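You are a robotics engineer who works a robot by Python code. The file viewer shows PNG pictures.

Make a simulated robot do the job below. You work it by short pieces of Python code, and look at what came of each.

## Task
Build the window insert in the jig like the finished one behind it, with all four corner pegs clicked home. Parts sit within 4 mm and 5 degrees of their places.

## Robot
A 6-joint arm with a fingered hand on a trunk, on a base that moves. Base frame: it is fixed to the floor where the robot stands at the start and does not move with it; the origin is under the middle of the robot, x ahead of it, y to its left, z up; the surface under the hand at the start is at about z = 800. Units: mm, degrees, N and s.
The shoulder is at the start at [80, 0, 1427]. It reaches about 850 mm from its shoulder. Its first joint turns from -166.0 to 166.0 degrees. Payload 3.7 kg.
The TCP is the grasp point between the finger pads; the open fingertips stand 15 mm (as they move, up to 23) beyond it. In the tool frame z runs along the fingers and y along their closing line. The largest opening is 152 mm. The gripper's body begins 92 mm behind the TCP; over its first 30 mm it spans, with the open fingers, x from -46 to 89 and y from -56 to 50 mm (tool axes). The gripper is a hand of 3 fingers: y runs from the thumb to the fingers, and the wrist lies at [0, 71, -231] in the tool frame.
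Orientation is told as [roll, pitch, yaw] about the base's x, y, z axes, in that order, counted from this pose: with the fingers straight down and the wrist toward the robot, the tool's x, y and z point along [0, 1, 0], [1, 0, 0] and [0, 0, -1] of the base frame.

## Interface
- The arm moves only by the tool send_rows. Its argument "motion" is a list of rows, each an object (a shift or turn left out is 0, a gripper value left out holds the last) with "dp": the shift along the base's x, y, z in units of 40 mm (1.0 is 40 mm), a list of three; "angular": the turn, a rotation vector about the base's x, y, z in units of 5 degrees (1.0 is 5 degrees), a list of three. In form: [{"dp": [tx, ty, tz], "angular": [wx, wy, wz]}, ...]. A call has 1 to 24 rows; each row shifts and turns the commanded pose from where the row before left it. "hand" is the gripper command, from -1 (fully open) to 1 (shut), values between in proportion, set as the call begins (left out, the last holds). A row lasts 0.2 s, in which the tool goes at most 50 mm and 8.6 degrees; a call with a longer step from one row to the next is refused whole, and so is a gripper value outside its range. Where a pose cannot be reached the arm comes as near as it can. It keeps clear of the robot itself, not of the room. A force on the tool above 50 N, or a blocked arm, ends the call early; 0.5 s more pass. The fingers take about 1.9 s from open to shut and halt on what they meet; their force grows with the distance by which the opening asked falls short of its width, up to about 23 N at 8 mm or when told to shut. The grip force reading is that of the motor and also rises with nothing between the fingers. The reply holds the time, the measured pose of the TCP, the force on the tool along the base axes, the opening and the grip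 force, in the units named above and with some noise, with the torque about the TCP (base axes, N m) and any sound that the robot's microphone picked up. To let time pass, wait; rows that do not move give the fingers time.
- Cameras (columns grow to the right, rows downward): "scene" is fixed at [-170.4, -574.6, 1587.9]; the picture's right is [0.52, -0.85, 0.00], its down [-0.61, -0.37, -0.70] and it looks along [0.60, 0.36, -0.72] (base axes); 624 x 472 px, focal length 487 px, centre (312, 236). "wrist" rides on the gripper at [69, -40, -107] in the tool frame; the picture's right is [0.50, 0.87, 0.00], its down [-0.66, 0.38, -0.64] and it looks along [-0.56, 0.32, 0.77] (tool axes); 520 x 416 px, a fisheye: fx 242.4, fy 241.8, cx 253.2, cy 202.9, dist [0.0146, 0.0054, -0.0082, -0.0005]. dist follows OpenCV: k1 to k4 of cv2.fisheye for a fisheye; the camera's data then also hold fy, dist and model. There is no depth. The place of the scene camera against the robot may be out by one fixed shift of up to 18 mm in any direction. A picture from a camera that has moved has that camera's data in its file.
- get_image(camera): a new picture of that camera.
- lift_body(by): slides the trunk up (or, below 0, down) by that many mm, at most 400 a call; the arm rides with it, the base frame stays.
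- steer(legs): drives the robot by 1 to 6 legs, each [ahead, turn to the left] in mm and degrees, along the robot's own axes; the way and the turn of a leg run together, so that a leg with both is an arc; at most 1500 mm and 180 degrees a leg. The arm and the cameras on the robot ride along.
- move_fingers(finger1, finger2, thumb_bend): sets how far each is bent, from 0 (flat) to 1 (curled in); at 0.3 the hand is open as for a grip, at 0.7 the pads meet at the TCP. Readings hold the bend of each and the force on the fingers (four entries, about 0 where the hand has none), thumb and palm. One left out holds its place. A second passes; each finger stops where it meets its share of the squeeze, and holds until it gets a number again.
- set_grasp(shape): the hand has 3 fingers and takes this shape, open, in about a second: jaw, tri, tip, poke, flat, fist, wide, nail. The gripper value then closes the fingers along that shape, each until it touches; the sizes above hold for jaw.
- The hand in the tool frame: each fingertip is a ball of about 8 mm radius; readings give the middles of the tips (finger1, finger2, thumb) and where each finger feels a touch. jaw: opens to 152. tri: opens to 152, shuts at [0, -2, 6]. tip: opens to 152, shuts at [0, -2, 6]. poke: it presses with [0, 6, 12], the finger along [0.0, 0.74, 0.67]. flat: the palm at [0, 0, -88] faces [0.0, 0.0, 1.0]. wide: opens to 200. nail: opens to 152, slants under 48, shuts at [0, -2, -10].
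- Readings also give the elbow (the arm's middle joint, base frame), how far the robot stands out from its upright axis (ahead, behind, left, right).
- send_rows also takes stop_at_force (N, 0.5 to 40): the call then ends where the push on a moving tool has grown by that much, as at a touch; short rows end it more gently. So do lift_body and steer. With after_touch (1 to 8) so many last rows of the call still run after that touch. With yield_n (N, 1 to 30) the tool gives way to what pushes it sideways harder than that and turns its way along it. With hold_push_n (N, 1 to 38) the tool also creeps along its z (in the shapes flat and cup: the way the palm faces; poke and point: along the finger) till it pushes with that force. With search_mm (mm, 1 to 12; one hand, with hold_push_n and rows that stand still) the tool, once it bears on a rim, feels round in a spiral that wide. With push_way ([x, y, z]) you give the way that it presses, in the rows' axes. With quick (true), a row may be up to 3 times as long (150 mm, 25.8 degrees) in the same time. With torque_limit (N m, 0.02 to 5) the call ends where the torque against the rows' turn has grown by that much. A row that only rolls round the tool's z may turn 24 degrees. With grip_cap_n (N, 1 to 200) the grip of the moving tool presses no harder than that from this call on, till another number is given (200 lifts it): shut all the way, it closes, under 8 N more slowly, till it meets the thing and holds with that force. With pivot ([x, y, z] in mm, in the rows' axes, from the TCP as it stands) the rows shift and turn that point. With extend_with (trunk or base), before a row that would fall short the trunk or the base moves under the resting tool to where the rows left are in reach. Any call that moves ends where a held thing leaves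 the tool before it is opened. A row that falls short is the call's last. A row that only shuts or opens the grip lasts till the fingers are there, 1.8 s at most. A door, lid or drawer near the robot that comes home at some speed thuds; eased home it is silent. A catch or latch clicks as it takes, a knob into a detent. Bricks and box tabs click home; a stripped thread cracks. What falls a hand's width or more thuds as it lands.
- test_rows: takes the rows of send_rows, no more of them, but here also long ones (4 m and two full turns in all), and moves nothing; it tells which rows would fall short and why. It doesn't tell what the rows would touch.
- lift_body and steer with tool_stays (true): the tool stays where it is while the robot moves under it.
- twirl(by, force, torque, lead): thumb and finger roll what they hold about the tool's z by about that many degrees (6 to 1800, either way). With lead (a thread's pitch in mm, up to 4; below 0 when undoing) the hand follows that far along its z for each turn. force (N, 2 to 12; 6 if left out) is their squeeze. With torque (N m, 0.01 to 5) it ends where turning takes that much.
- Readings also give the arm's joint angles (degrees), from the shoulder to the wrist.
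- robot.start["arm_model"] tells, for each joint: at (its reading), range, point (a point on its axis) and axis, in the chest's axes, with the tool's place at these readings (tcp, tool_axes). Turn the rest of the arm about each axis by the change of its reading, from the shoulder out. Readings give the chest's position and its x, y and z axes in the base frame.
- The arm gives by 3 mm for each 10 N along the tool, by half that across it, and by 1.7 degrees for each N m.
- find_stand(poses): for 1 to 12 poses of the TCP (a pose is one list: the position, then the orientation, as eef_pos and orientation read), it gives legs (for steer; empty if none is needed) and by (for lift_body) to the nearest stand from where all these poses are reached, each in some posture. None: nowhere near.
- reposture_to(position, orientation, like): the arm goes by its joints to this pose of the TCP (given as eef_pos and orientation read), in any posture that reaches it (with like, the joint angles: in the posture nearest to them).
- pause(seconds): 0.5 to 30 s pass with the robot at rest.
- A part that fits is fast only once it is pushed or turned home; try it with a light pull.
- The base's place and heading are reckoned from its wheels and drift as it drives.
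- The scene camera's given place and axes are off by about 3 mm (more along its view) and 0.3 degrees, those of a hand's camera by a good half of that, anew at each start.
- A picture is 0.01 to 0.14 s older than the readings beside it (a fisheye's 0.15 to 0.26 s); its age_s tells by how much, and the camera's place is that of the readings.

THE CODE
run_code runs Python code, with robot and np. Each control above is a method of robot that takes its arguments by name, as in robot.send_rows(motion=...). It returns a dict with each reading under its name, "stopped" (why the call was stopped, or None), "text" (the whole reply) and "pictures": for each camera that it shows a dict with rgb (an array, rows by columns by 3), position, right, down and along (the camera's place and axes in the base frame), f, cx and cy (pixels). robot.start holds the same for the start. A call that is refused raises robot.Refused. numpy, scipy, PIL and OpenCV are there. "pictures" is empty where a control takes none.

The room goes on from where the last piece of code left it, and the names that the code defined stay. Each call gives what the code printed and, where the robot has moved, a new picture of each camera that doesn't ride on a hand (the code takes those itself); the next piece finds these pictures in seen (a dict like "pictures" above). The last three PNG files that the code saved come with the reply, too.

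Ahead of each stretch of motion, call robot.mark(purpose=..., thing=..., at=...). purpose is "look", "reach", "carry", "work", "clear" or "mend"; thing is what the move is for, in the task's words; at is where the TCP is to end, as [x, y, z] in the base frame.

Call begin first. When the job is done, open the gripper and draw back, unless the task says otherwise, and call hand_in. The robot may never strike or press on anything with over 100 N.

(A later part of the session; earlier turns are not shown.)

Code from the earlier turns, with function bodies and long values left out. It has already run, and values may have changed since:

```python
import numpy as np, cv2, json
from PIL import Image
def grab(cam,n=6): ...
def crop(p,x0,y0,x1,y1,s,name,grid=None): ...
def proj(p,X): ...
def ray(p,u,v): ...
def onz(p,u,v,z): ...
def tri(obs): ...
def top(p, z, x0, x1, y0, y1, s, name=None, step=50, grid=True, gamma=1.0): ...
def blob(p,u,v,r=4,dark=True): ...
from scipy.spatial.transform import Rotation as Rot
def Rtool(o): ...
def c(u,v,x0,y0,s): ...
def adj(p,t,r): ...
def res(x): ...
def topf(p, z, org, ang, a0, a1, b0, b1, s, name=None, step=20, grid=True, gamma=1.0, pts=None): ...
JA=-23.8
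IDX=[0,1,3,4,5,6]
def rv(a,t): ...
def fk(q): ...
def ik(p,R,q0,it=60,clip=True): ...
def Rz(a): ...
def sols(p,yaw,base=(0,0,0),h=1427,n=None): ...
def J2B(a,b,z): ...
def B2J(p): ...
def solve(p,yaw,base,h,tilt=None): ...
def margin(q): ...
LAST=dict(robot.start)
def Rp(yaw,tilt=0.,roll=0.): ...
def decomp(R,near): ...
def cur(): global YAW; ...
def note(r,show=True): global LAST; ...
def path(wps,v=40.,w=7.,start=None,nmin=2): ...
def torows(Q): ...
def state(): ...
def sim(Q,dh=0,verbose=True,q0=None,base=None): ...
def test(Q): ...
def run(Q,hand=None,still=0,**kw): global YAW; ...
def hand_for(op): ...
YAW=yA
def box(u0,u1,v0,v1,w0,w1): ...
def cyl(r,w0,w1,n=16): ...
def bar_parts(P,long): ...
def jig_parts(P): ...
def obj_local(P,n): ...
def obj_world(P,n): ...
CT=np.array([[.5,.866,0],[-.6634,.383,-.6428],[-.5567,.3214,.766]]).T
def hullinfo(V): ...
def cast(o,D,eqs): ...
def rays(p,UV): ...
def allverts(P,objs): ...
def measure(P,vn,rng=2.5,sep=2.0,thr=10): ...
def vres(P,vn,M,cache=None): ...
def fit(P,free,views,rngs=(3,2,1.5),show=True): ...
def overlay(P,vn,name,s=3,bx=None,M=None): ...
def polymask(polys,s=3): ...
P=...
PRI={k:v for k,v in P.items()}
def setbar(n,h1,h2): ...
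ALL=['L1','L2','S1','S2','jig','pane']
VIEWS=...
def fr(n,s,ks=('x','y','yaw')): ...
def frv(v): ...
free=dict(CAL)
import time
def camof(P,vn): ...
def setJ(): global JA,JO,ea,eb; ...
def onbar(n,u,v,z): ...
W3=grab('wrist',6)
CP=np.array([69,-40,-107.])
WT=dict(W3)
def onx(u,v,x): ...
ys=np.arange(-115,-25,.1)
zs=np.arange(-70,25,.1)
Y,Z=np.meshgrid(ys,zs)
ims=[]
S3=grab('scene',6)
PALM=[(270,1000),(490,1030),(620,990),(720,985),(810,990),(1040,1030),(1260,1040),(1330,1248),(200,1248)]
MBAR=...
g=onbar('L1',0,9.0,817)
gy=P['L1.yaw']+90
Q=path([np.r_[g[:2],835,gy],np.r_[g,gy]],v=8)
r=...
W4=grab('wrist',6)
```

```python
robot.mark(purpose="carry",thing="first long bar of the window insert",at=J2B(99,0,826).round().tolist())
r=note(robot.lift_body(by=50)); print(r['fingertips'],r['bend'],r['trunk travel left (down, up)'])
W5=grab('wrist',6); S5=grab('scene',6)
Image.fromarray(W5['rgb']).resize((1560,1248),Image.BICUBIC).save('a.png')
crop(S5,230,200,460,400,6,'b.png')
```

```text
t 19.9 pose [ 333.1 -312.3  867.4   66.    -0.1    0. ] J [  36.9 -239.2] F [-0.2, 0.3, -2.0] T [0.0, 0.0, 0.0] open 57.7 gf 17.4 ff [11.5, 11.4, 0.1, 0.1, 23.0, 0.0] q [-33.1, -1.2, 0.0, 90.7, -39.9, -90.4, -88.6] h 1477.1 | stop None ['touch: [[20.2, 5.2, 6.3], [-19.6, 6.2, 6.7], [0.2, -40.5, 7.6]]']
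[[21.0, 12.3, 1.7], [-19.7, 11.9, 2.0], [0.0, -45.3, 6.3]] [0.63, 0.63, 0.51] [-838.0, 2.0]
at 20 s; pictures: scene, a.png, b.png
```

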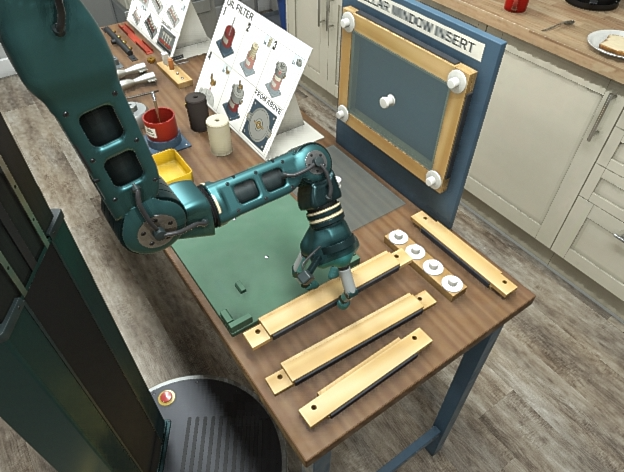

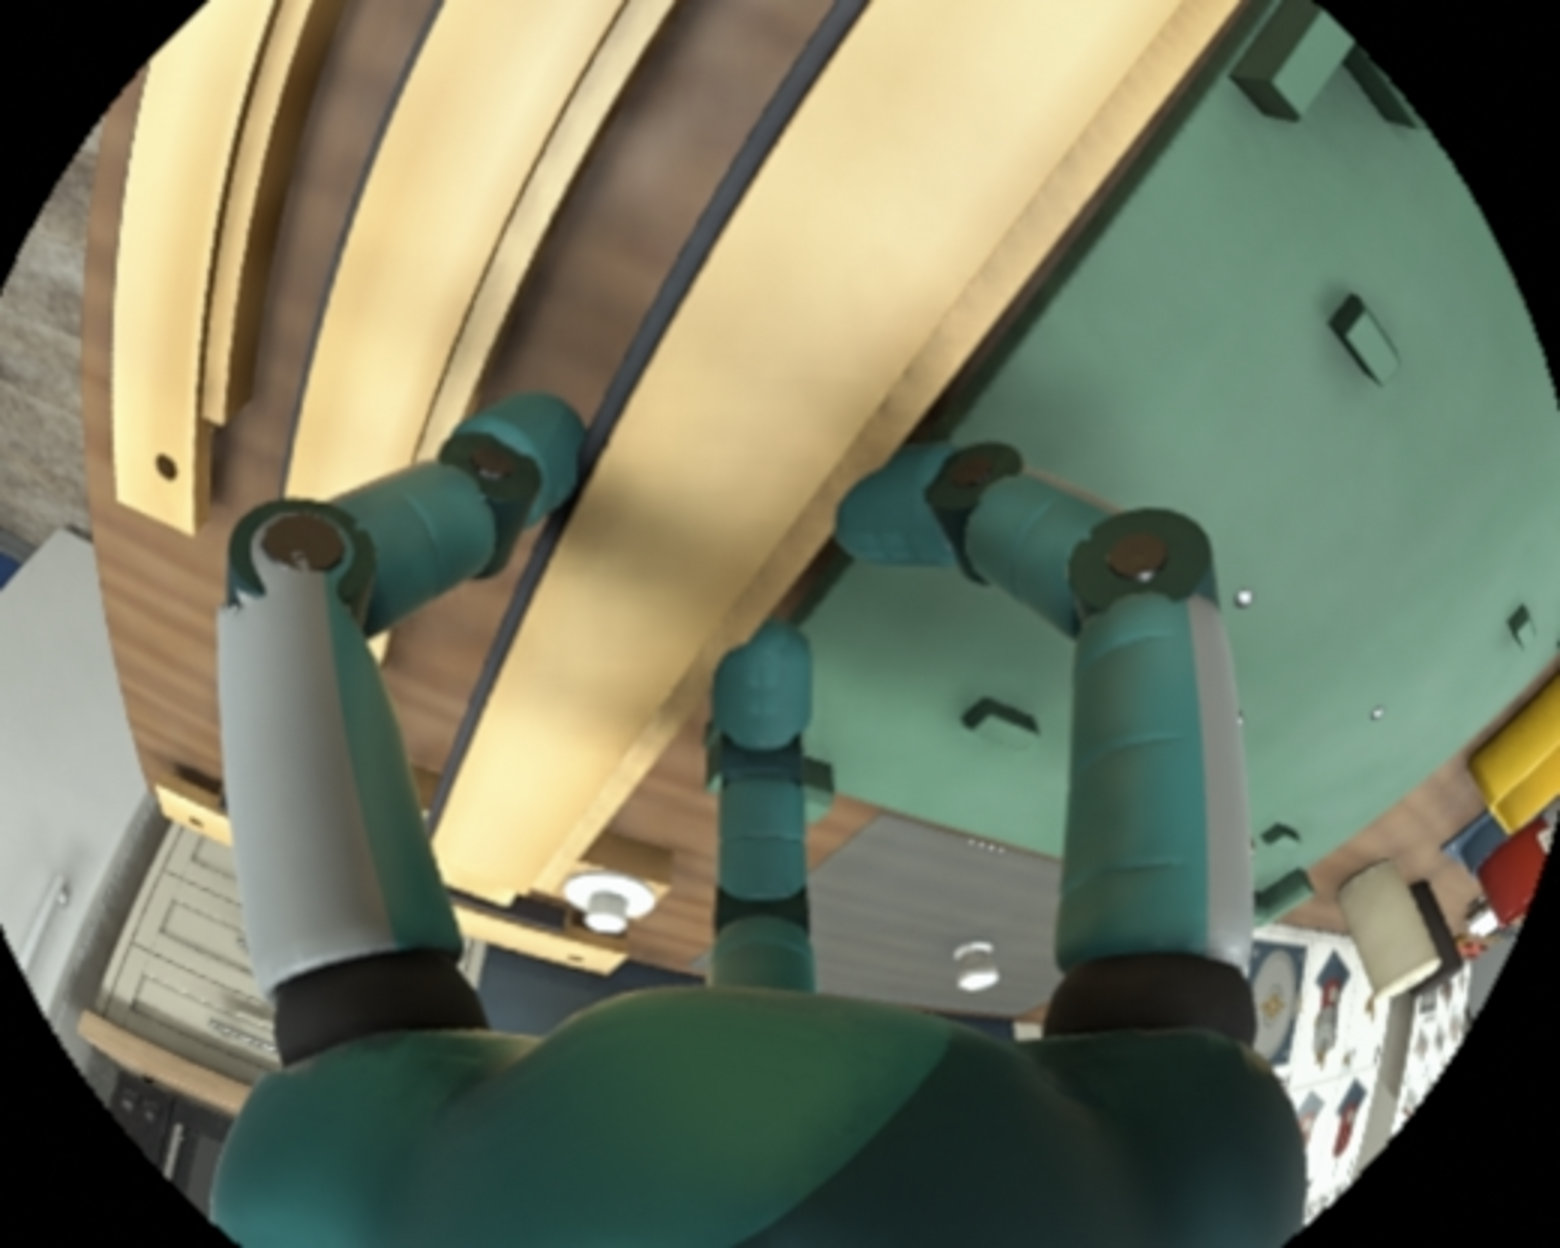

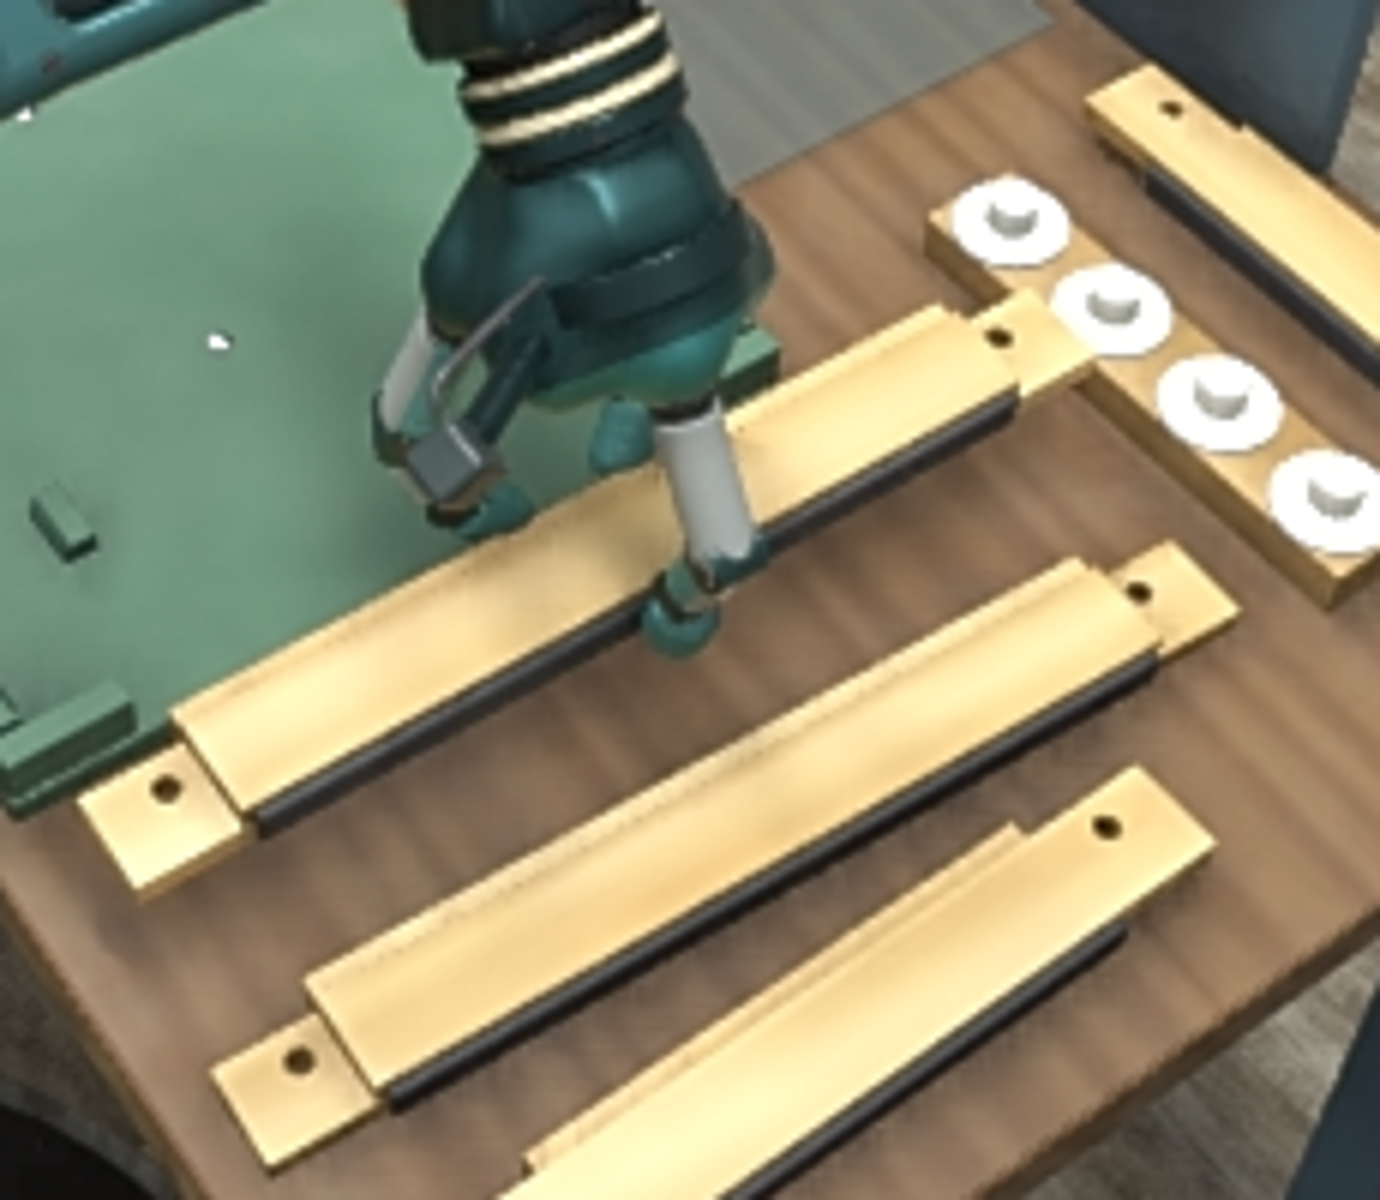

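```python
MHOLD=polymask([PALM,[(520,388),(575,400),(592,440),(575,500),(520,560),(480,585),(370,645),(490,1030),(270,1000),(212,620),(225,530),(290,495),(435,450),(460,415)],
 [(708,990),(708,670),(770,615),(815,640),(818,990)],[(900,438),(1020,436),(1150,503),(1228,530),(1260,900),(1260,1040),(1040,1030),(1055,940),(1075,635),(965,575),(850,560),(832,515)]])
def scenemask(extra=0):
    # rough outline of arm and hand in the scene picture from the kinematics
    m=np.zeros((472,624),np.uint8); p=camof(P,'S0'); ch,hd=state(); B=Rz(hd); _,_,ps,_=fk(np.array(LAST['joint angles'])[IDX]); ps=ps@B.T+ch
    c_=cur(); R=Rp(*c_[3:]); T=lambda v:c_[:3]+R@np.array(v,float)
    caps=[(ps[1],ps[2],75),(ps[2],ps[4],52),(ps[4],T([0,0,-150]),48),(T([0,0,-150]),T([0,0,-115]),62),(T([0,0,-125]),T([78,-45,-118]),22)]
    for tp in LAST['fingertips']:
        tp=np.array(tp); d=tp[:2]/np.linalg.norm(tp[:2]); rr=np.linalg.norm(tp[:2]); mid=np.r_[d*min(68,35+rr*.7),-50]
        caps+=[(T(np.r_[d*35,-100]),T(mid),16),(T(mid),T(tp+np.r_[d*8,-20]),16),(T(tp+np.r_[d*8,-20]),T(tp),14)]
    for a,b,r_ in caps:
        for t in np.linspace(0,1,14):
            X=a+t*(b-a); z=(X-p['position'])@p['along']; u,v=proj(p,X); cv2.circle(m,(int(u),int(v)),int((r_+extra)*p['f']/z+2),1,-1)
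    return m>0
def toolpose(vn):
    p=camof(P,vn); C=np.array([p['right'],p['down'],p['along']]).T
    Cc=Rot.from_rotvec([P['he.rx'],P['he.ry'],P['he.rz']],degrees=True).as_matrix()@CTX
    Rt=C@Cc.T; return p['position']-Rt@(CPX+[P['he.x'],P['he.y'],P['he.z']]),Rt
def readpose(pic):
    C=np.array([pic['right'],pic['down'],pic['along']]).T; Rt=C@CTX.T; return pic['position']-Rt@CPX,Rt
# exact nominal mount: symmetric about the 120 degree line, 40 degrees of pitch
CTX=np.array([[.5,np.sqrt(.75),0],[-np.sqrt(.75)*np.cos(np.radians(40)),.5*np.cos(np.radians(40)),-np.sin(np.radians(40))],[-np.sqrt(.75)*np.sin(np.radians(40)),.5*np.sin(np.radians(40)),np.cos(np.radians(40))]]).T
CPX=np.array([69.28,-40,-107.]); 
t_,R_=readpose(W5); print(t_,decomp(R_,66),cur())
def sethold(n,vn,v,z,du=0,flip=False):
    t_,R_=readpose(VIEWS[vn]['pic']); X=t_+R_@np.array([du,v,z]); y,ti,ro=decomp(R_,YAW)
    P[n+'.x'],P[n+'.y'],P[n+'.z']=X[0],X[1],X[2]-P['zt']; P[n+'.yaw']=y-90+(180 if flip else 0); P[n+'.rx']=0;P[n+'.ry']=0
def inhand(n,vn):
    t_,R_=toolpose(vn); Ro=Rz(P[n+'.yaw'])@Rot.from_euler('xy',[P[n+'.rx'],P[n+'.ry']],degrees=True).as_matrix()
    return R_.T@(np.array([P[n+'.x'],P[n+'.y'],P['zt']+P[n+'.z']])-t_),R_.T@Ro
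def f6(n,s=4,a=3): return {n+'.x':s,n+'.y':s,n+'.z':s,n+'.yaw':a,n+'.rx':3*a,n+'.ry':a}
for v in ('S5',): VIEWS[v]=dict(pic=S5,cam='scene',stand=1,objs=['L1@h','L2','S1','S2','jig'],mask=scenemask())
VIEWS['W5']=dict(pic=W5,cam='wrist',objs=['L1@h','L2','S1','S2','jig'],mask=MHOLD)
sethold('L1@h','W5',-13.7,17)
fr_=f6('L1@h'); fr_.update(frv('W5'))
Ms=fit(P,fr_,['W5','S5'],rngs=(6,4,2,1.5))
print(inhand('L1@h','W5'))
overlay(P,'W5','a.png',3,M=Ms['W5']); overlay(P,'S5','b.png',6,(230,200,460,400),M=Ms['S5'])
```

```text
[ 333.30712329 -310.93569674  867.52948009] (np.float64(66.1976085345439), np.float64(-0.09893261980991395), np.float64(-0.05507807099262001)) [ 333.1 -312.3  867.4   66.    -0.1    0. ]
{'W5': (792, 2, 0.12), 'S5': (437, 8, 0.05)}
L1@h.x=328.01(0.47), L1@h.y=-321.13(0.37), L1@h.z=50.18(0.32), L1@h.yaw=-24.06(0.08), L1@h.rx=4.45(1.68), L1@h.ry=-0.02(0.14), W5.x=-0.49(0.22), W5.y=0.68(0.18), W5.z=-2.09(0.11), W5.rx=0.02(0.04), W5.ry=0.01(0.04), W5.rz=-0.05(0.04)
(array([  0.009921  , -11.89672921,  16.81891168]), array([[-1.00009254, -0.00353925, -0.0000278 ],
       [-0.00354376,  0.99715253, -0.07563304],
       [ 0.00031383, -0.07558948, -0.99718456]]))
at 20 s; pictures: a.png, b.png
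```

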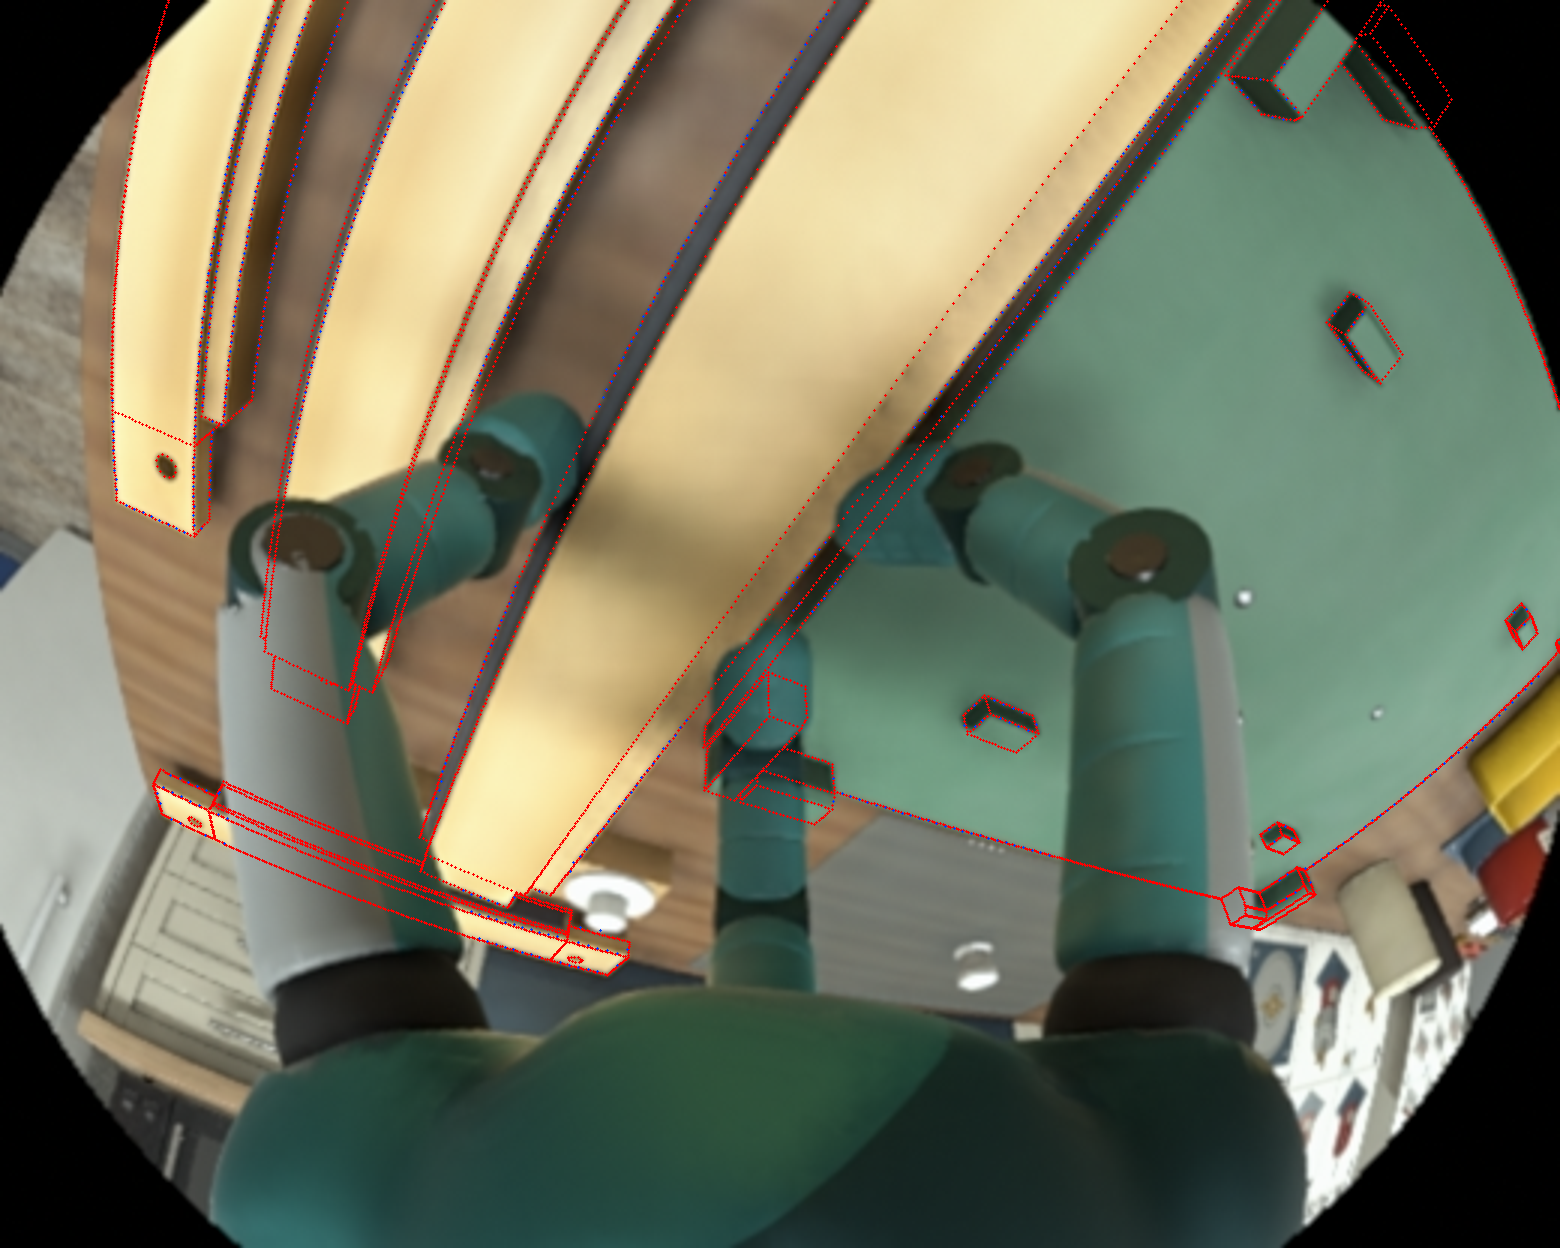

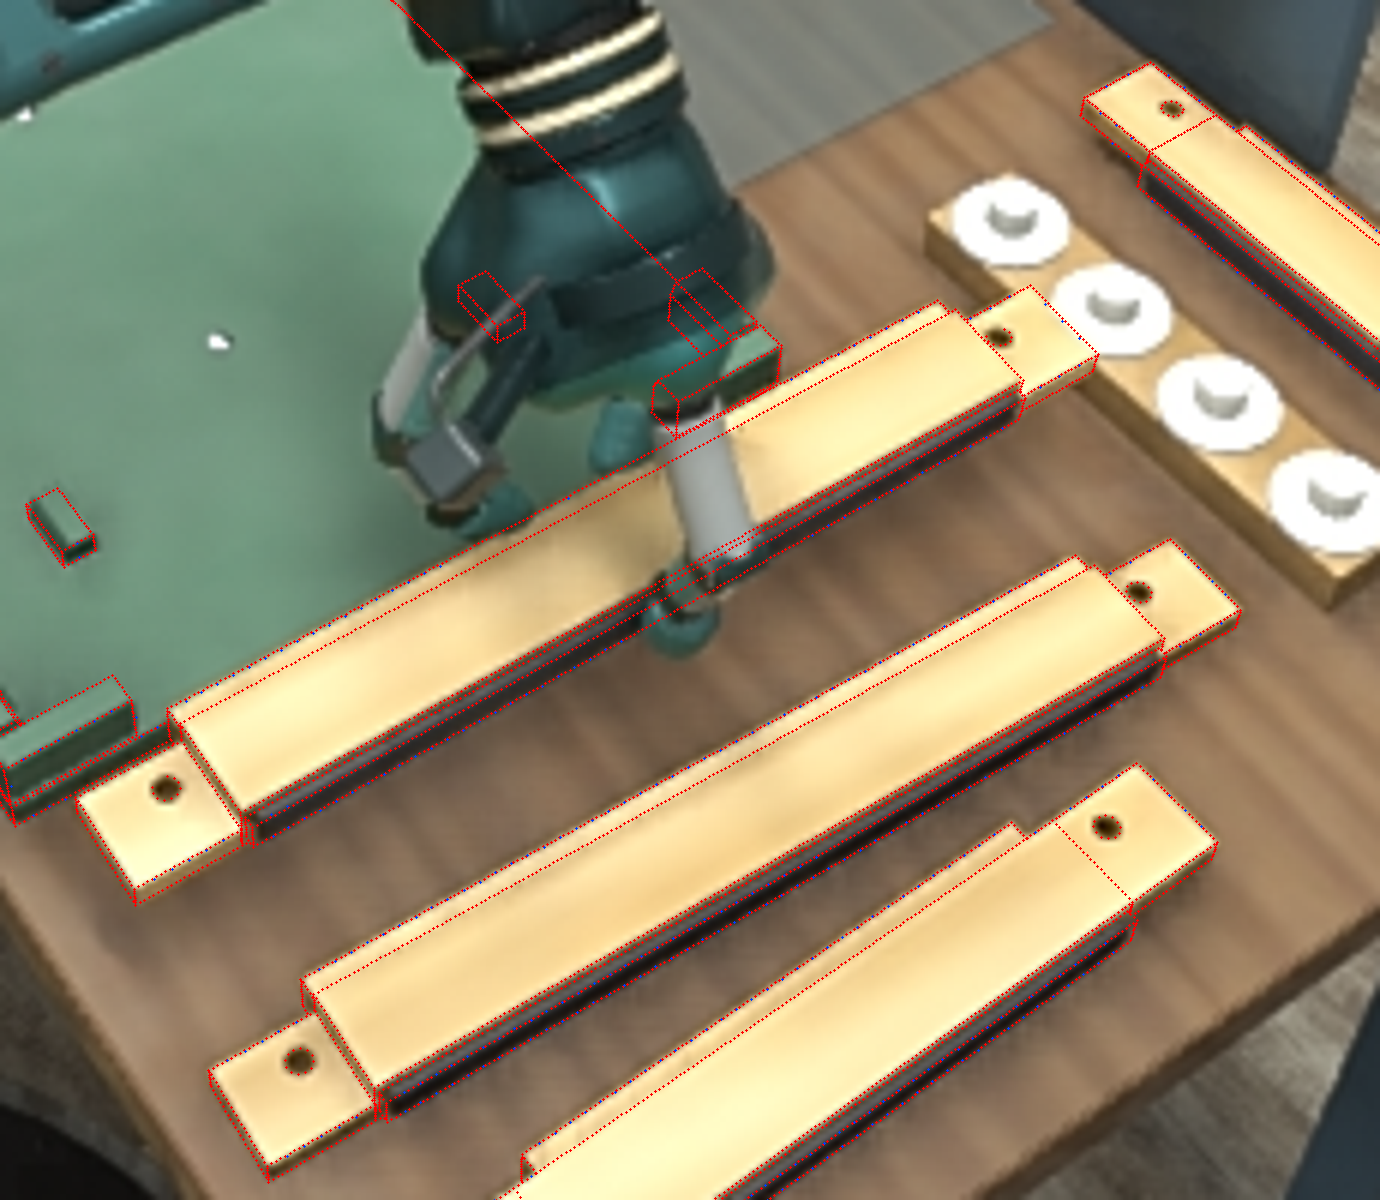

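```python
CT=CTX
def frv(v,s=.9):
    d={v+'.'+k:s for k in 'xyz'}; d.update({v+'.r'+k:.12 for k in 'xyz'})
    for k in d: PRI[k]=0
    return d
for v in ('W0','W1','W2','W3','W5'): free.update(frv(v))
free.update(f6('L1@h')); PRI.update(pa=150,pb=195); free.update(pa=.3,pb=.3)
t=time.time(); Ms=fit(P,free,['S0','W0','W1','W2','W3','W5','S5'],rngs=(1.5,)); setJ(); print(time.time()-t)
IH=inhand('L1@h','W5'); print(IH)
def est(vn):
    t_,R_=toolpose(vn); return np.r_[t_,decomp(R_,YAW)]
EST=est('W5'); print(EST,cur())
def place_pose(IH,a,b,yawj,zb,tilt=0.,near=None,ref=(0,-4,8)):
    # tool pose that puts the held part's origin at jig (a,b), bottom at zb
    to,Ro=IH; ref=np.array(ref,float); Xt=to+Ro@ref
    Rw=Rz(JA+yawj); Xw=J2B(a,b,zb)+Rw@ref
    u=Rp(0,tilt)@Ro[:,0]; y=JA+yawj-np.degrees(np.arctan2(u[1],u[0])); y+=360*np.round(((YAW if near is None else near)-y)/360)
    return np.r_[Xw-Rp(y,tilt)@Xt,y,tilt,0]
ZJ=P['zt']+P['tp']
hov=place_pose(IH,P['HS'],0,90,ZJ+26,near=156); print(hov,B2J(hov[:3]))
mid=(EST+hov)/2; mid[2]=874
Q=path([mid,hov],start=EST,v=32,w=6.5); sim(Q); test(Q)
```

```text
{'S0': (710, 8, 0.05), 'W0': (528, 5, 0.05), 'W1': (653, 0, 0.1), 'W2': (667, 0, 0.06), 'W3': (776, 1, 0.08), 'W5': (885, 2, 0.08), 'S5': (448, 8, 0.05)}
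sc.x=-0.60(1.77), sc.y=-6.78(1.96), sc.z=-13.23(2.15), sc.rx=-0.34(0.08), sc.ry=0.03(0.09), sc.rz=-0.15(0.14), he.x=0.99(0.86), he.y=-0.55(0.87), he.z=-0.24(1.25), he.rx=-0.05(0.06), he.ry=-0.06(0.07), he.rz=0.00(0.12), zt=800.21(1.37), L1.x=329.85(0.98), L1.y=-318.52(0.95), L1.yaw=-23.66(0.14), L2.x=297.59(0.97), L2.y=-390.37(0.96), L2.yaw=-25.76(0.15), S1.x=241.07(0.99), S1.y=-444.67(1.00), S1.yaw=-22.19(0.15), S2.x=602.48(1.12), S2.y=-483.45(1.20), S2.yaw=-112.92(0.18), jig.x=392.91(1.14), jig.y=-79.46(1.00), jig.yaw=-22.95(0.14), pane.x=652.59(1.36), pane.y=-146.15(1.34), pane.yaw=-23.05(0.25), W0.x=0.05(0.79), W0.y=0.45(0.80), W0.z=-0.72(0.61), W0.rx=0.06(0.09), W0.ry=0.00(0.09), W0.rz=0.06(0.09), W1.x=-0.05(0.79), W1.y=-0.40(0.79), W1.z=0.29(0.45), W1.rx=0.20(0.07), W1.ry=-0.17(0.08), W1.rz=-0.07(0.09), HL=156.52(0.34), HS=111.74(0.25), T=19.14(0.26), Tl=9.38(0.25), vo=22.86(0.16), vi=11.12(0.15), shL=11.50(2.00), shS=11.54(0.90), en=23.17(0.27), leL=11.69(0.84), leS=20.45(0.71), lw=8.03(0.10), dp=3.43(0.14), seL=13.00(2.00), seS=12.80(1.51), sw=3.99(0.10), s0=3.97(0.38), s1=15.16(0.39), tp=10.22(0.21), pa=149.92(0.22), pb=195.14(0.26), bh=18.65(0.34), ch=5.23(0.57), cw=2.22(0.35), A=135.85(0.32), B=180.39(0.42), bt=13.60(0.31), a0=105.47(0.30), b0=150.04(0.54), ia0=80.29(0.25), ia1=92.15(0.53), ib0=100.45(0.98), ib1=123.88(0.37), ih=8.40(0.38), qa=99.34(0.54), qb=144.48(0.68), qt=1.17(1.03), W2.x=0.38(0.59), W2.y=-0.25(0.54), W2.z=0.06(0.45), W2.rx=-0.10(0.07), W2.ry=0.07(0.08), W2.rz=0.00(0.08), st1.x=6.38(0.98), st1.y=5.94(0.95), st1.yaw=0.85(0.11), W3.x=0.12(0.55), W3.y=-0.31(0.53), W3.z=1.85(0.44), W3.rx=-0.08(0.06), W3.ry=0.04(0.07), W3.rz=0.06(0.07), W5.x=-0.59(0.55), W5.y=0.68(0.53), W5.z=-1.37(0.44), W5.rx=-0.03(0.07), W5.ry=-0.04(0.07), W5.rz=-0.06(0.08),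 L1@h.x=328.58(1.05), L1@h.y=-321.89(0.97), L1@h.z=49.92(0.39), L1@h.yaw=-24.03(0.15), L1@h.rx=2.03(0.90), L1@h.ry=-0.05(0.13)
13.335670948028564
(array([ -0.76619783, -12.24671934,  16.0519716 ]), array([[-1.0000944 , -0.00285487, -0.00082841],
       [-0.00284184,  0.99944244, -0.03395315],
       [ 0.0009432 , -0.03390662, -0.99947003]]))
[ 332.80093296 -310.39460512  866.20680394   66.13691341   -0.08814203   -0.10294188] [ 333.1 -312.3  867.4   66.    -0.1    0. ]
[ 483.96577432 -118.89933366  852.62322005  157.20849364    0.            0.        ] [99.22475156 -0.8083342 ]
[ 333 -310  866   66    0    0] [-33  -1  90 -40 -90 -88] e0.0 m24.7 [ 119 -146 1135]
[ 336 -306  867   68    0    0] [-34  -1  91 -40 -90 -89] e0.0 m25.1 [ 119 -145 1135]
[ 343 -298  869   72    0    0] [-36  -2  92 -40 -89 -91] e0.0 m26.1 [ 117 -144 1135]
[ 353 -285  871   78    0    0] [-39  -2  92 -40 -87 -94] e0.0 m27.8 [ 116 -142 1135]
[ 363 -272  872   84    0    0] [-42  -2  93 -40 -85 -96] e0.0 m29.6 [ 115 -141 1135]
[ 373 -259  873   90    0    0] [-45  -2  93 -39 -83 -99] e0.0 m31.6 [ 115 -140 1135]
[ 383 -247  874   96    0    0] [ -47   -2   93  -39  -81 -102] e0.0 m33.7 [ 115 -139 1135]
[ 393 -234  874  103    0    0] [ -50   -2   93  -38  -79 -105] e0.0 m36.0 [ 117 -138 1135]
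[ 403 -221  874  109    0    0] [ -52   -2   93  -38  -77 -108] e0.0 m38.4 [ 119 -137 1135]
[ 413 -208  874  115    0    0] [ -54   -1   92  -37  -74 -111] e0.0 m40.9 [ 122 -136 1135]
[ 423 -195  873  121    0    0] [ -56   -1   91  -36  -71 -115] e0.0 m43.6 [ 125 -135 1135]
[ 434 -183  871  127    0    0] [ -57    0   90  -34  -68 -118] e0.0 m46.5 [ 129 -134 1136]
[ 444 -170  869  133    0    0] [ -59    1   88  -33  -65 -122] e0.0 m49.6 [ 134 -133 1136]
[ 454 -157  865  139    0    0] [ -60    2   87  -31  -62 -126] e0.0 m45.9 [ 140 -132 1137]
[ 464 -144  862  145    0    0] [ -61    3   84  -29  -59 -130] e0.0 m41.7 [ 147 -130 1138]
[ 474 -132  857  151    0    0] [ -62    5   82  -27  -55 -135] e0.0 m37.1 [ 155 -128 1140]
[ 481 -123  854  155    0    0] [ -63    6   80  -25  -53 -138] e0.0 m33.8 [ 161 -127 1141]
[ 484 -119  853  157    0    0] [ -63    6   79  -25  -52 -140] e0.0 m32.1 [ 164 -126 1141]
every row is in reach
fingertips at the last pose, as now bent (base frame): [[465.0, -133.0, 851.0], [481.0, -96.0, 851.0], [526.0, -136.0, 846.0]]
at 20 s; pictures: scene
```

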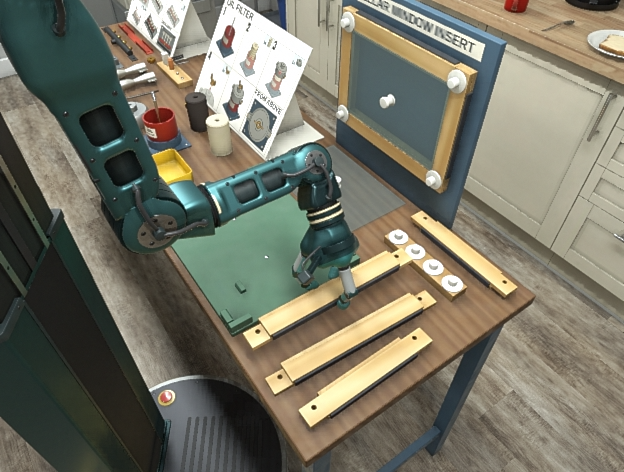

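```python
def go(wps,hand=None,v=32,w=6.5,still=0,check=True,**kw):
    global EST
    Q=path(wps,start=EST,v=v,w=w)
    if check:
        tx=robot.test_rows(motion=torows(Q))['text']
        assert tx.startswith('every row'),tx
    r=run(Q,hand=hand,still=still,**kw)
    EST=Q[-1].copy() if r['stopped'] is None else cur()
    return r
r=go([mid,hov])
def look(tag,objs,wmask,scene=True):
    VIEWS['W'+tag]=dict(pic=grab('wrist',5),cam='wrist',objs=objs,mask=wmask)
    if scene: VIEWS['S'+tag]=dict(pic=grab('scene',5),cam='scene',stand=1,objs=objs,mask=scenemask())
def putinhand(n,IH,pose):
    R_=Rp(*pose[3:]); X=pose[:3]+R_@IH[0]; Ro=R_@IH[1]
    U,_,Vt=np.linalg.svd(Ro); rx,ry,yw=Rot.from_matrix(U@Vt).as_euler('xyz',degrees=True)
    P.update({n+'.x':X[0],n+'.y':X[1],n+'.z':X[2]-P['zt'],n+'.yaw':yw,n+'.rx':rx,n+'.ry':ry})
def rel(n): return 'J',B2J([P[n+'.x'],P[n+'.y']]).round(2),'z',round(P[n+'.z']-P['tp'],2),'yaw',round((P[n+'.yaw']-JA+180)%360-180,2),'rx,ry',round(P.get(n+'.rx',0),2),round(P.get(n+'.ry',0),2)
look('6',['L1@h6','L2','S1','S2','jig','pane'],MHOLD)
putinhand('L1@h6',IH,cur())
fr_=f6('L1@h6',3,1); fr_.update(frv('W6',1.5))
Ms=fit(P,fr_,['W6','S6'],rngs=(5,3,1.5))
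print(rel('L1@h6'),inhand('L1@h6','W6'),est('W6'),EST,sep='\n')
overlay(P,'W6','a.png',3); overlay(P,'S6','b.png',6,(200,130,400,300))
```

```text
t 23.7 pose [ 484.  -118.9  853.1  157.2   -0.1    0.2] J [99.3 -0.8] F [-0.2, -1.0, -0.6] T [-0.02, 0.03, 0.05] open 57.9 gf 17.4 ff [11.1, 10.9, 0.1, 0.0, 22.0, 0.0] q [-63.7, 6.1, 0.0, 79.0, -25.1, -52.3, -139.4] h 1477.1 | stop None ['touch: [[20.0, 6.0, 5.3], [-20.0, 6.0, 4.8], [-0.2, -39.5, 7.5]]', "joints allow a turn about the tool's z of: [330.0, -20.0]"]
{'W6': (316, 0, 0.15), 'S6': (565, 7, 0.05)}
L1@h6.x=495.24(0.38), L1@h6.y=-124.24(0.62), L1@h6.z=38.24(0.54), L1@h6.yaw=66.79(0.10), L1@h6.rx=-0.56(1.22), L1@h6.ry=0.77(0.15), W6.x=0.65(0.47), W6.y=0.16(0.75), W6.z=-0.06(0.49), W6.rx=-0.12(0.08), W6.ry=0.07(0.10), W6.rz=-0.19(0.10)
('J', array([111.69,  -1.33]), 'z', np.float64(28.02), 'yaw', np.float64(89.74), 'rx,ry', np.float64(-0.56), np.float64(0.77))
(array([  2.65620535, -13.4361165 ,  14.39345493]), array([[-0.99994641, -0.00099623, -0.00483309],
       [-0.00106929,  0.99999895,  0.00940686],
       [ 0.00475669,  0.0094578 , -0.99994382]]))
[ 483.97573292 -116.3962827   852.82002423  156.84854646    0.0226493     0.49930929]
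[ 483.96577432 -118.89933366  852.62322005  157.20849364    0.           -0.        ]
at 24 s; pictures: scene, a.png, b.png
```

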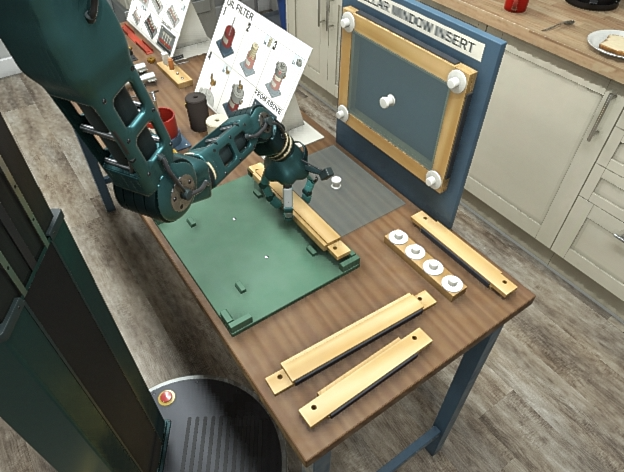

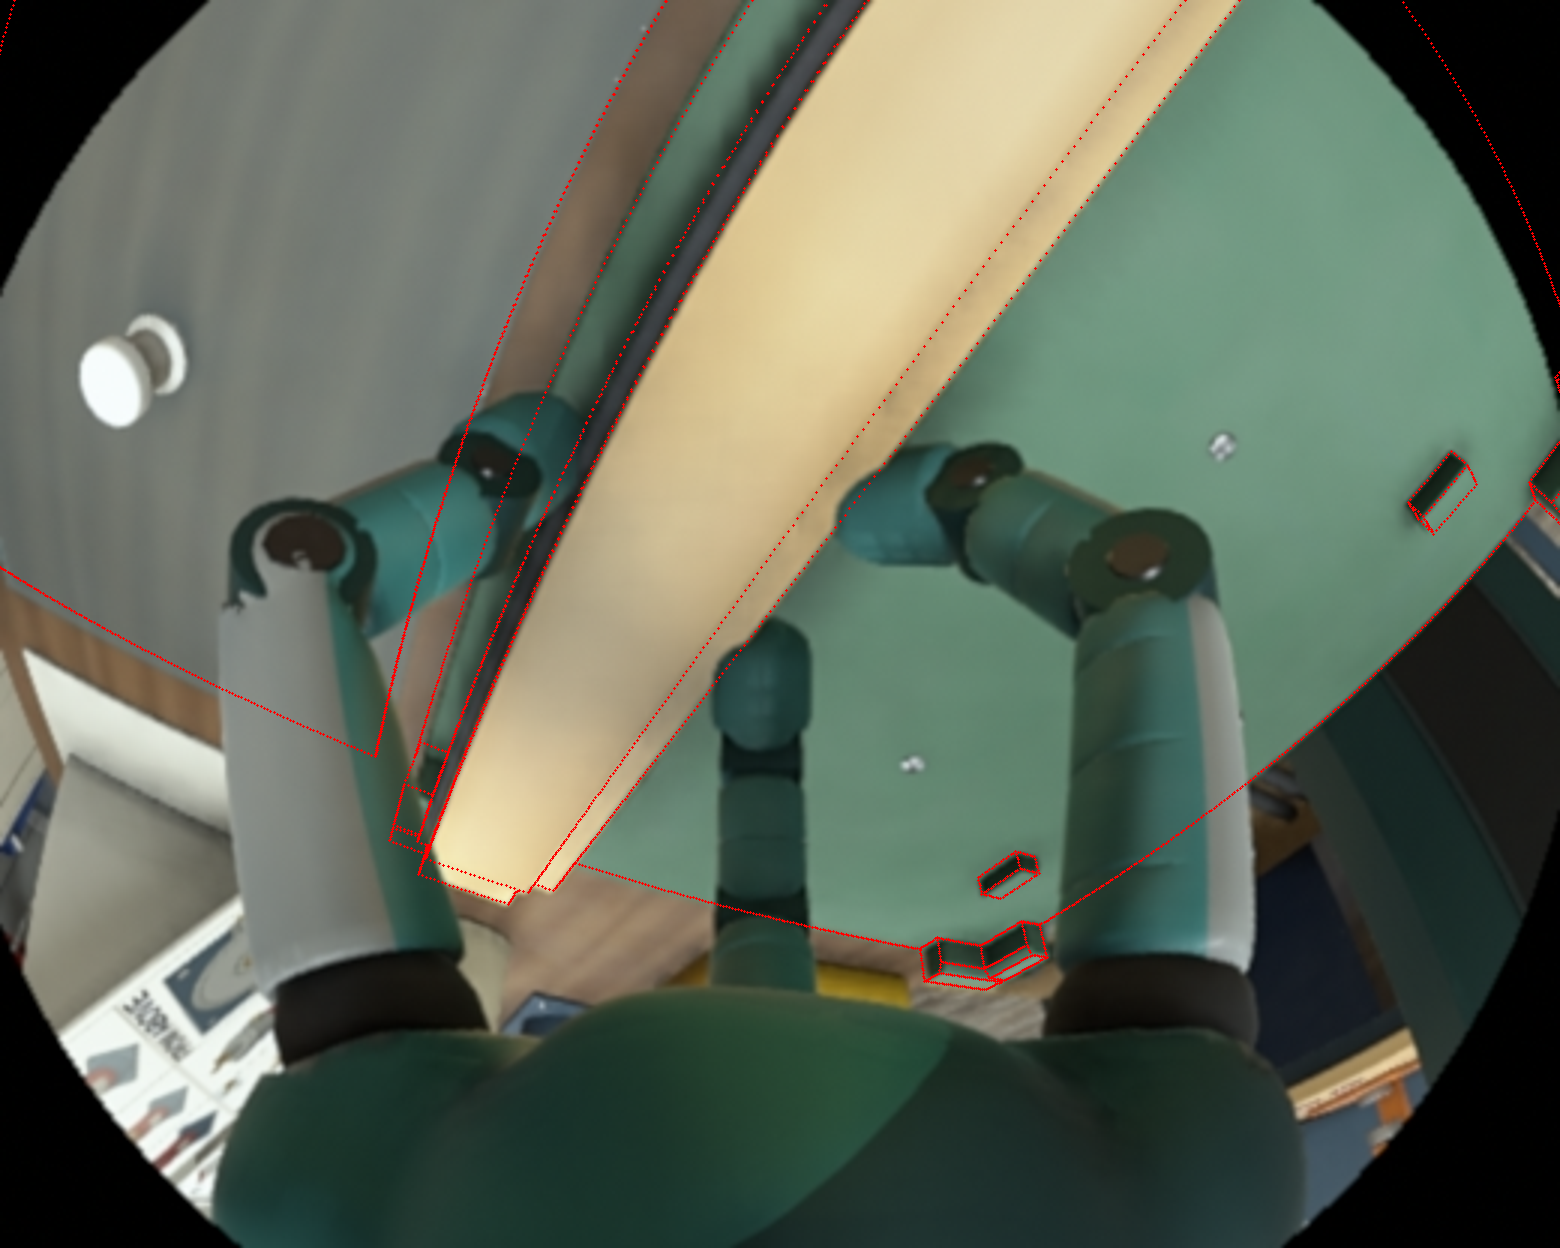

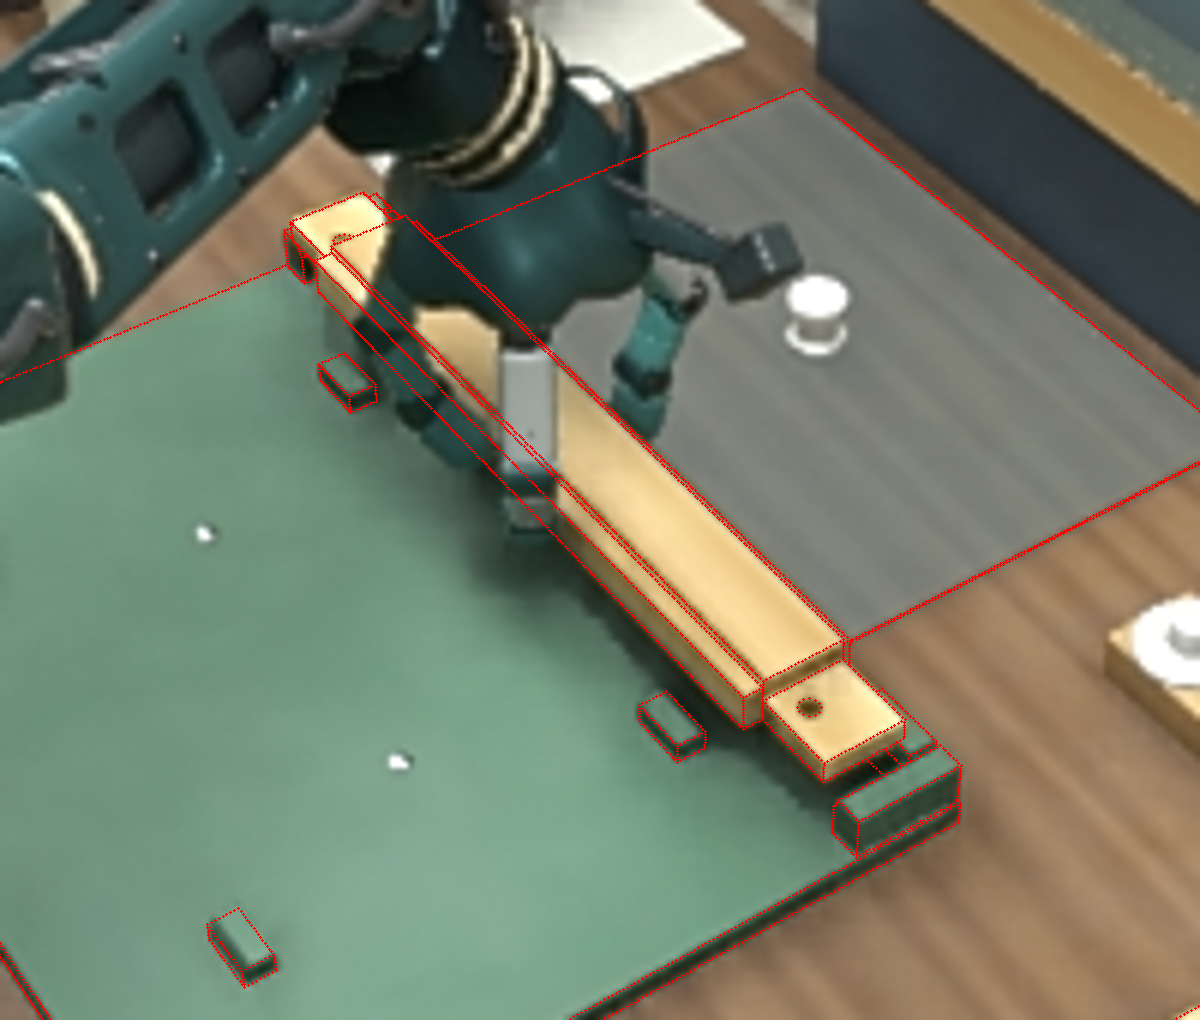

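```python
for i in range(4):
    t_,R_=readpose(robot.get_image(camera='wrist')['pictures']['wrist']); print(t_.round(2),np.round(decomp(R_,YAW),2))
def toolposeP(P,vn):
    p=camof(P,vn); C=np.array([p['right'],p['down'],p['along']]).T
    Cc=Rot.from_rotvec([P['he.rx'],P['he.ry'],P['he.rz']],degrees=True).as_matrix()@CTX
    Rt=C@Cc.T; return p['position']-Rt@(CPX+[P['he.x'],P['he.y'],P['he.z']]),Rt
RH0=np.diag([-1.,1,-1])
def ihof(P,g): return np.array([P[g+'.x'],P[g+'.y'],P[g+'.z']]),RH0@Rot.from_euler('xyz',[P[g+'.rx'],P[g+'.ry'],P[g+'.yaw']],degrees=True).as_matrix()
def objpose(P,n):
    if '@' in n and ':' in n:      # 'L1@g1:6' = held with grasp g1, seen at stop 6
        g,tag=n.split('@')[1].split(':'); t_,R_=toolposeP(P,'W'+tag); to,Ro=ihof(P,g); return t_+R_@to,R_@Ro
    R=Rz(P[n+'.yaw'])
    if n+'.rx' in P: R=R@Rot.from_euler('xy',[P[n+'.rx'],P[n+'.ry']],degrees=True).as_matrix()
    t=np.array([P[n+'.x'],P[n+'.y'],P['zt']+P.get(n+'.z',0)])
    if '@j' in n: Rj=Rz(P['jig.yaw']); t=Rj@t+[P['jig.x'],P['jig.y'],P['tp']]; R=Rj@R
    return t,R
def obj_world(P,n):
    parts,holes=obj_local(P,n.split('@')[0]); t,R=objpose(P,n)
    return [(m,V@R.T+t) for m,V in parts],holes@R.T+t
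def rel(n):
    t,R=objpose(P,n); rx,ry,yw=Rot.from_matrix(R).as_euler('xyz',degrees=True)
    return 'J %s z %.2f yaw %.2f rx %.2f ry %.2f'%(B2J(t).round(2),t[2]-P['zt']-P['tp'],(yw-JA+180)%360-180,rx,ry)
P.update({'g1.x':0,'g1.y':-12.5,'g1.z':16,'g1.yaw':0,'g1.rx':1,'g1.ry':0})
for v in('W5','S5'): VIEWS[v]['objs'][0]='L1@g1:5'
for v in('W6','S6'): VIEWS[v]['objs']=['L1@g1:6','L2','S1','S2','jig','pane']
free={k:v for k,v in free.items() if not k.startswith('L1@h')}; free.update(f6('g1',3,1)); free.update(frv('W6'))
GV=['S0','W0','W1','W2','W3','W5','S5','W6','S6']
Ms=fit(P,free,GV,rngs=(2,1.5)); setJ()
print(rel('L1@g1:5'),rel('L1@g1:6'),est('W6'),EST,sep='\n')
```

```text
[ 483.2  -116.35  853.05] [157.04   0.04   0.36]
[ 483.2  -116.35  853.05] [157.04   0.04   0.36]
[ 483.2  -116.35  853.05] [157.04   0.04   0.36]
[ 483.2  -116.35  853.05] [157.04   0.04   0.36]
{'S0': (695, 8, 0.06), 'W0': (525, 5, 0.06), 'W1': (663, 0, 0.1), 'W2': (664, 0, 0.07), 'W3': (765, 1, 0.08), 'W5': (906, 1, 0.09), 'S5': (422, 7, 0.04), 'W6': (534, 0, 0.14), 'S6': (535, 7, 0.05)}
sc.x=-1.65(1.63), sc.y=-6.15(1.83), sc.z=-13.58(2.01), sc.rx=-0.39(0.07), sc.ry=-0.01(0.08), sc.rz=-0.12(0.13), he.x=1.46(0.65), he.y=-0.84(0.63), he.z=-0.25(1.15), he.rx=-0.05(0.06), he.ry=-0.04(0.06), he.rz=-0.05(0.11), zt=800.19(1.26), L1.x=329.18(0.73), L1.y=-318.32(0.71), L1.yaw=-23.55(0.13), L2.x=297.04(0.77), L2.y=-390.23(0.74), L2.yaw=-25.65(0.13), S1.x=240.62(0.83), S1.y=-444.63(0.79), S1.yaw=-22.08(0.13), S2.x=602.28(0.99), S2.y=-482.71(1.01), S2.yaw=-112.80(0.16), jig.x=391.86(0.72), jig.y=-79.26(0.74), jig.yaw=-22.82(0.13), pane.x=651.67(1.08), pane.y=-145.39(1.12), pane.yaw=-22.91(0.22), W0.x=-0.02(0.76), W0.y=0.30(0.77), W0.z=-0.79(0.59), W0.rx=0.04(0.09), W0.ry=0.03(0.08), W0.rz=0.06(0.09), W1.x=0.03(0.76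), W1.y=-0.25(0.76), W1.z=0.25(0.42), W1.rx=0.19(0.07), W1.ry=-0.19(0.07), W1.rz=-0.05(0.09), HL=156.61(0.31), HS=111.78(0.23), T=19.13(0.25), Tl=9.37(0.24), vo=22.86(0.15), vi=11.09(0.14), shL=11.04(1.17), shS=11.34(1.05), en=23.24(0.26), leL=11.59(0.82), leS=20.32(0.74), lw=8.02(0.09), dp=3.45(0.13), seL=13.00(2.00), seS=12.56(1.44), sw=3.93(0.08), s0=3.83(0.34), s1=15.11(0.43), tp=10.12(0.20), pa=150.03(0.21), pb=195.07(0.24), bh=18.59(0.30), ch=5.12(0.52), cw=2.27(0.33), A=135.88(0.31), B=180.20(0.39), bt=13.66(0.29), a0=105.58(0.29), b0=149.92(0.53), ia0=80.30(0.24), ia1=92.17(0.52), ib0=100.52(0.81), ib1=123.77(0.33), ih=8.35(0.33), qa=99.31(0.53), qb=144.45(0.67), qt=1.06(1.02), W2.x=0.41(0.58), W2.y=-0.17(0.53), W2.z=-0.03(0.42), W2.rx=-0.11(0.06), W2.ry=0.05(0.07), W2.rz=0.07(0.07), st1.x=6.36(0.95), st1.y=5.90(0.92), st1.yaw=0.91(0.11), W3.x=0.08(0.54), W3.y=-0.25(0.52), W3.z=1.74(0.41), W3.rx=-0.09(0.06), W3.ry=0.01(0.07), W3.rz=0.12(0.07), W5.x=-0.64(0.53), W5.y=0.76(0.52), W5.z=-1.48(0.41), W5.rx=-0.05(0.06), W5.ry=-0.08(0.07), W5.rz=0.00(0.07), g1.x=0.16(0.75), g1.y=-12.52(0.65), g1.z=16.07(1.20), g1.yaw=-0.10(0.12), g1.rx=1.81(0.69), g1.ry=0.12(0.11), W6.x=0.28(0.77), W6.y=-0.41(0.77), W6.z=0.43(0.55), W6.rx=-0.13(0.08), W6.ry=0.08(0.10), W6.rz=-0.16(0.09)
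J [  34.83 -248.31] z 39.76 yaw -1.08 rx 1.90 ry -0.02
J [111.67   0.44] z 26.94 yaw 89.61 rx 1.79 ry 0.63
[ 483.54820568 -116.97556056  853.30878527  156.88210761    0.01897902    0.5052028 ]
[ 483.96577432 -118.89933366  852.62322005  157.20849364    0.           -0.        ]
at 24 s; pictures: none, as the robot has not moved
```

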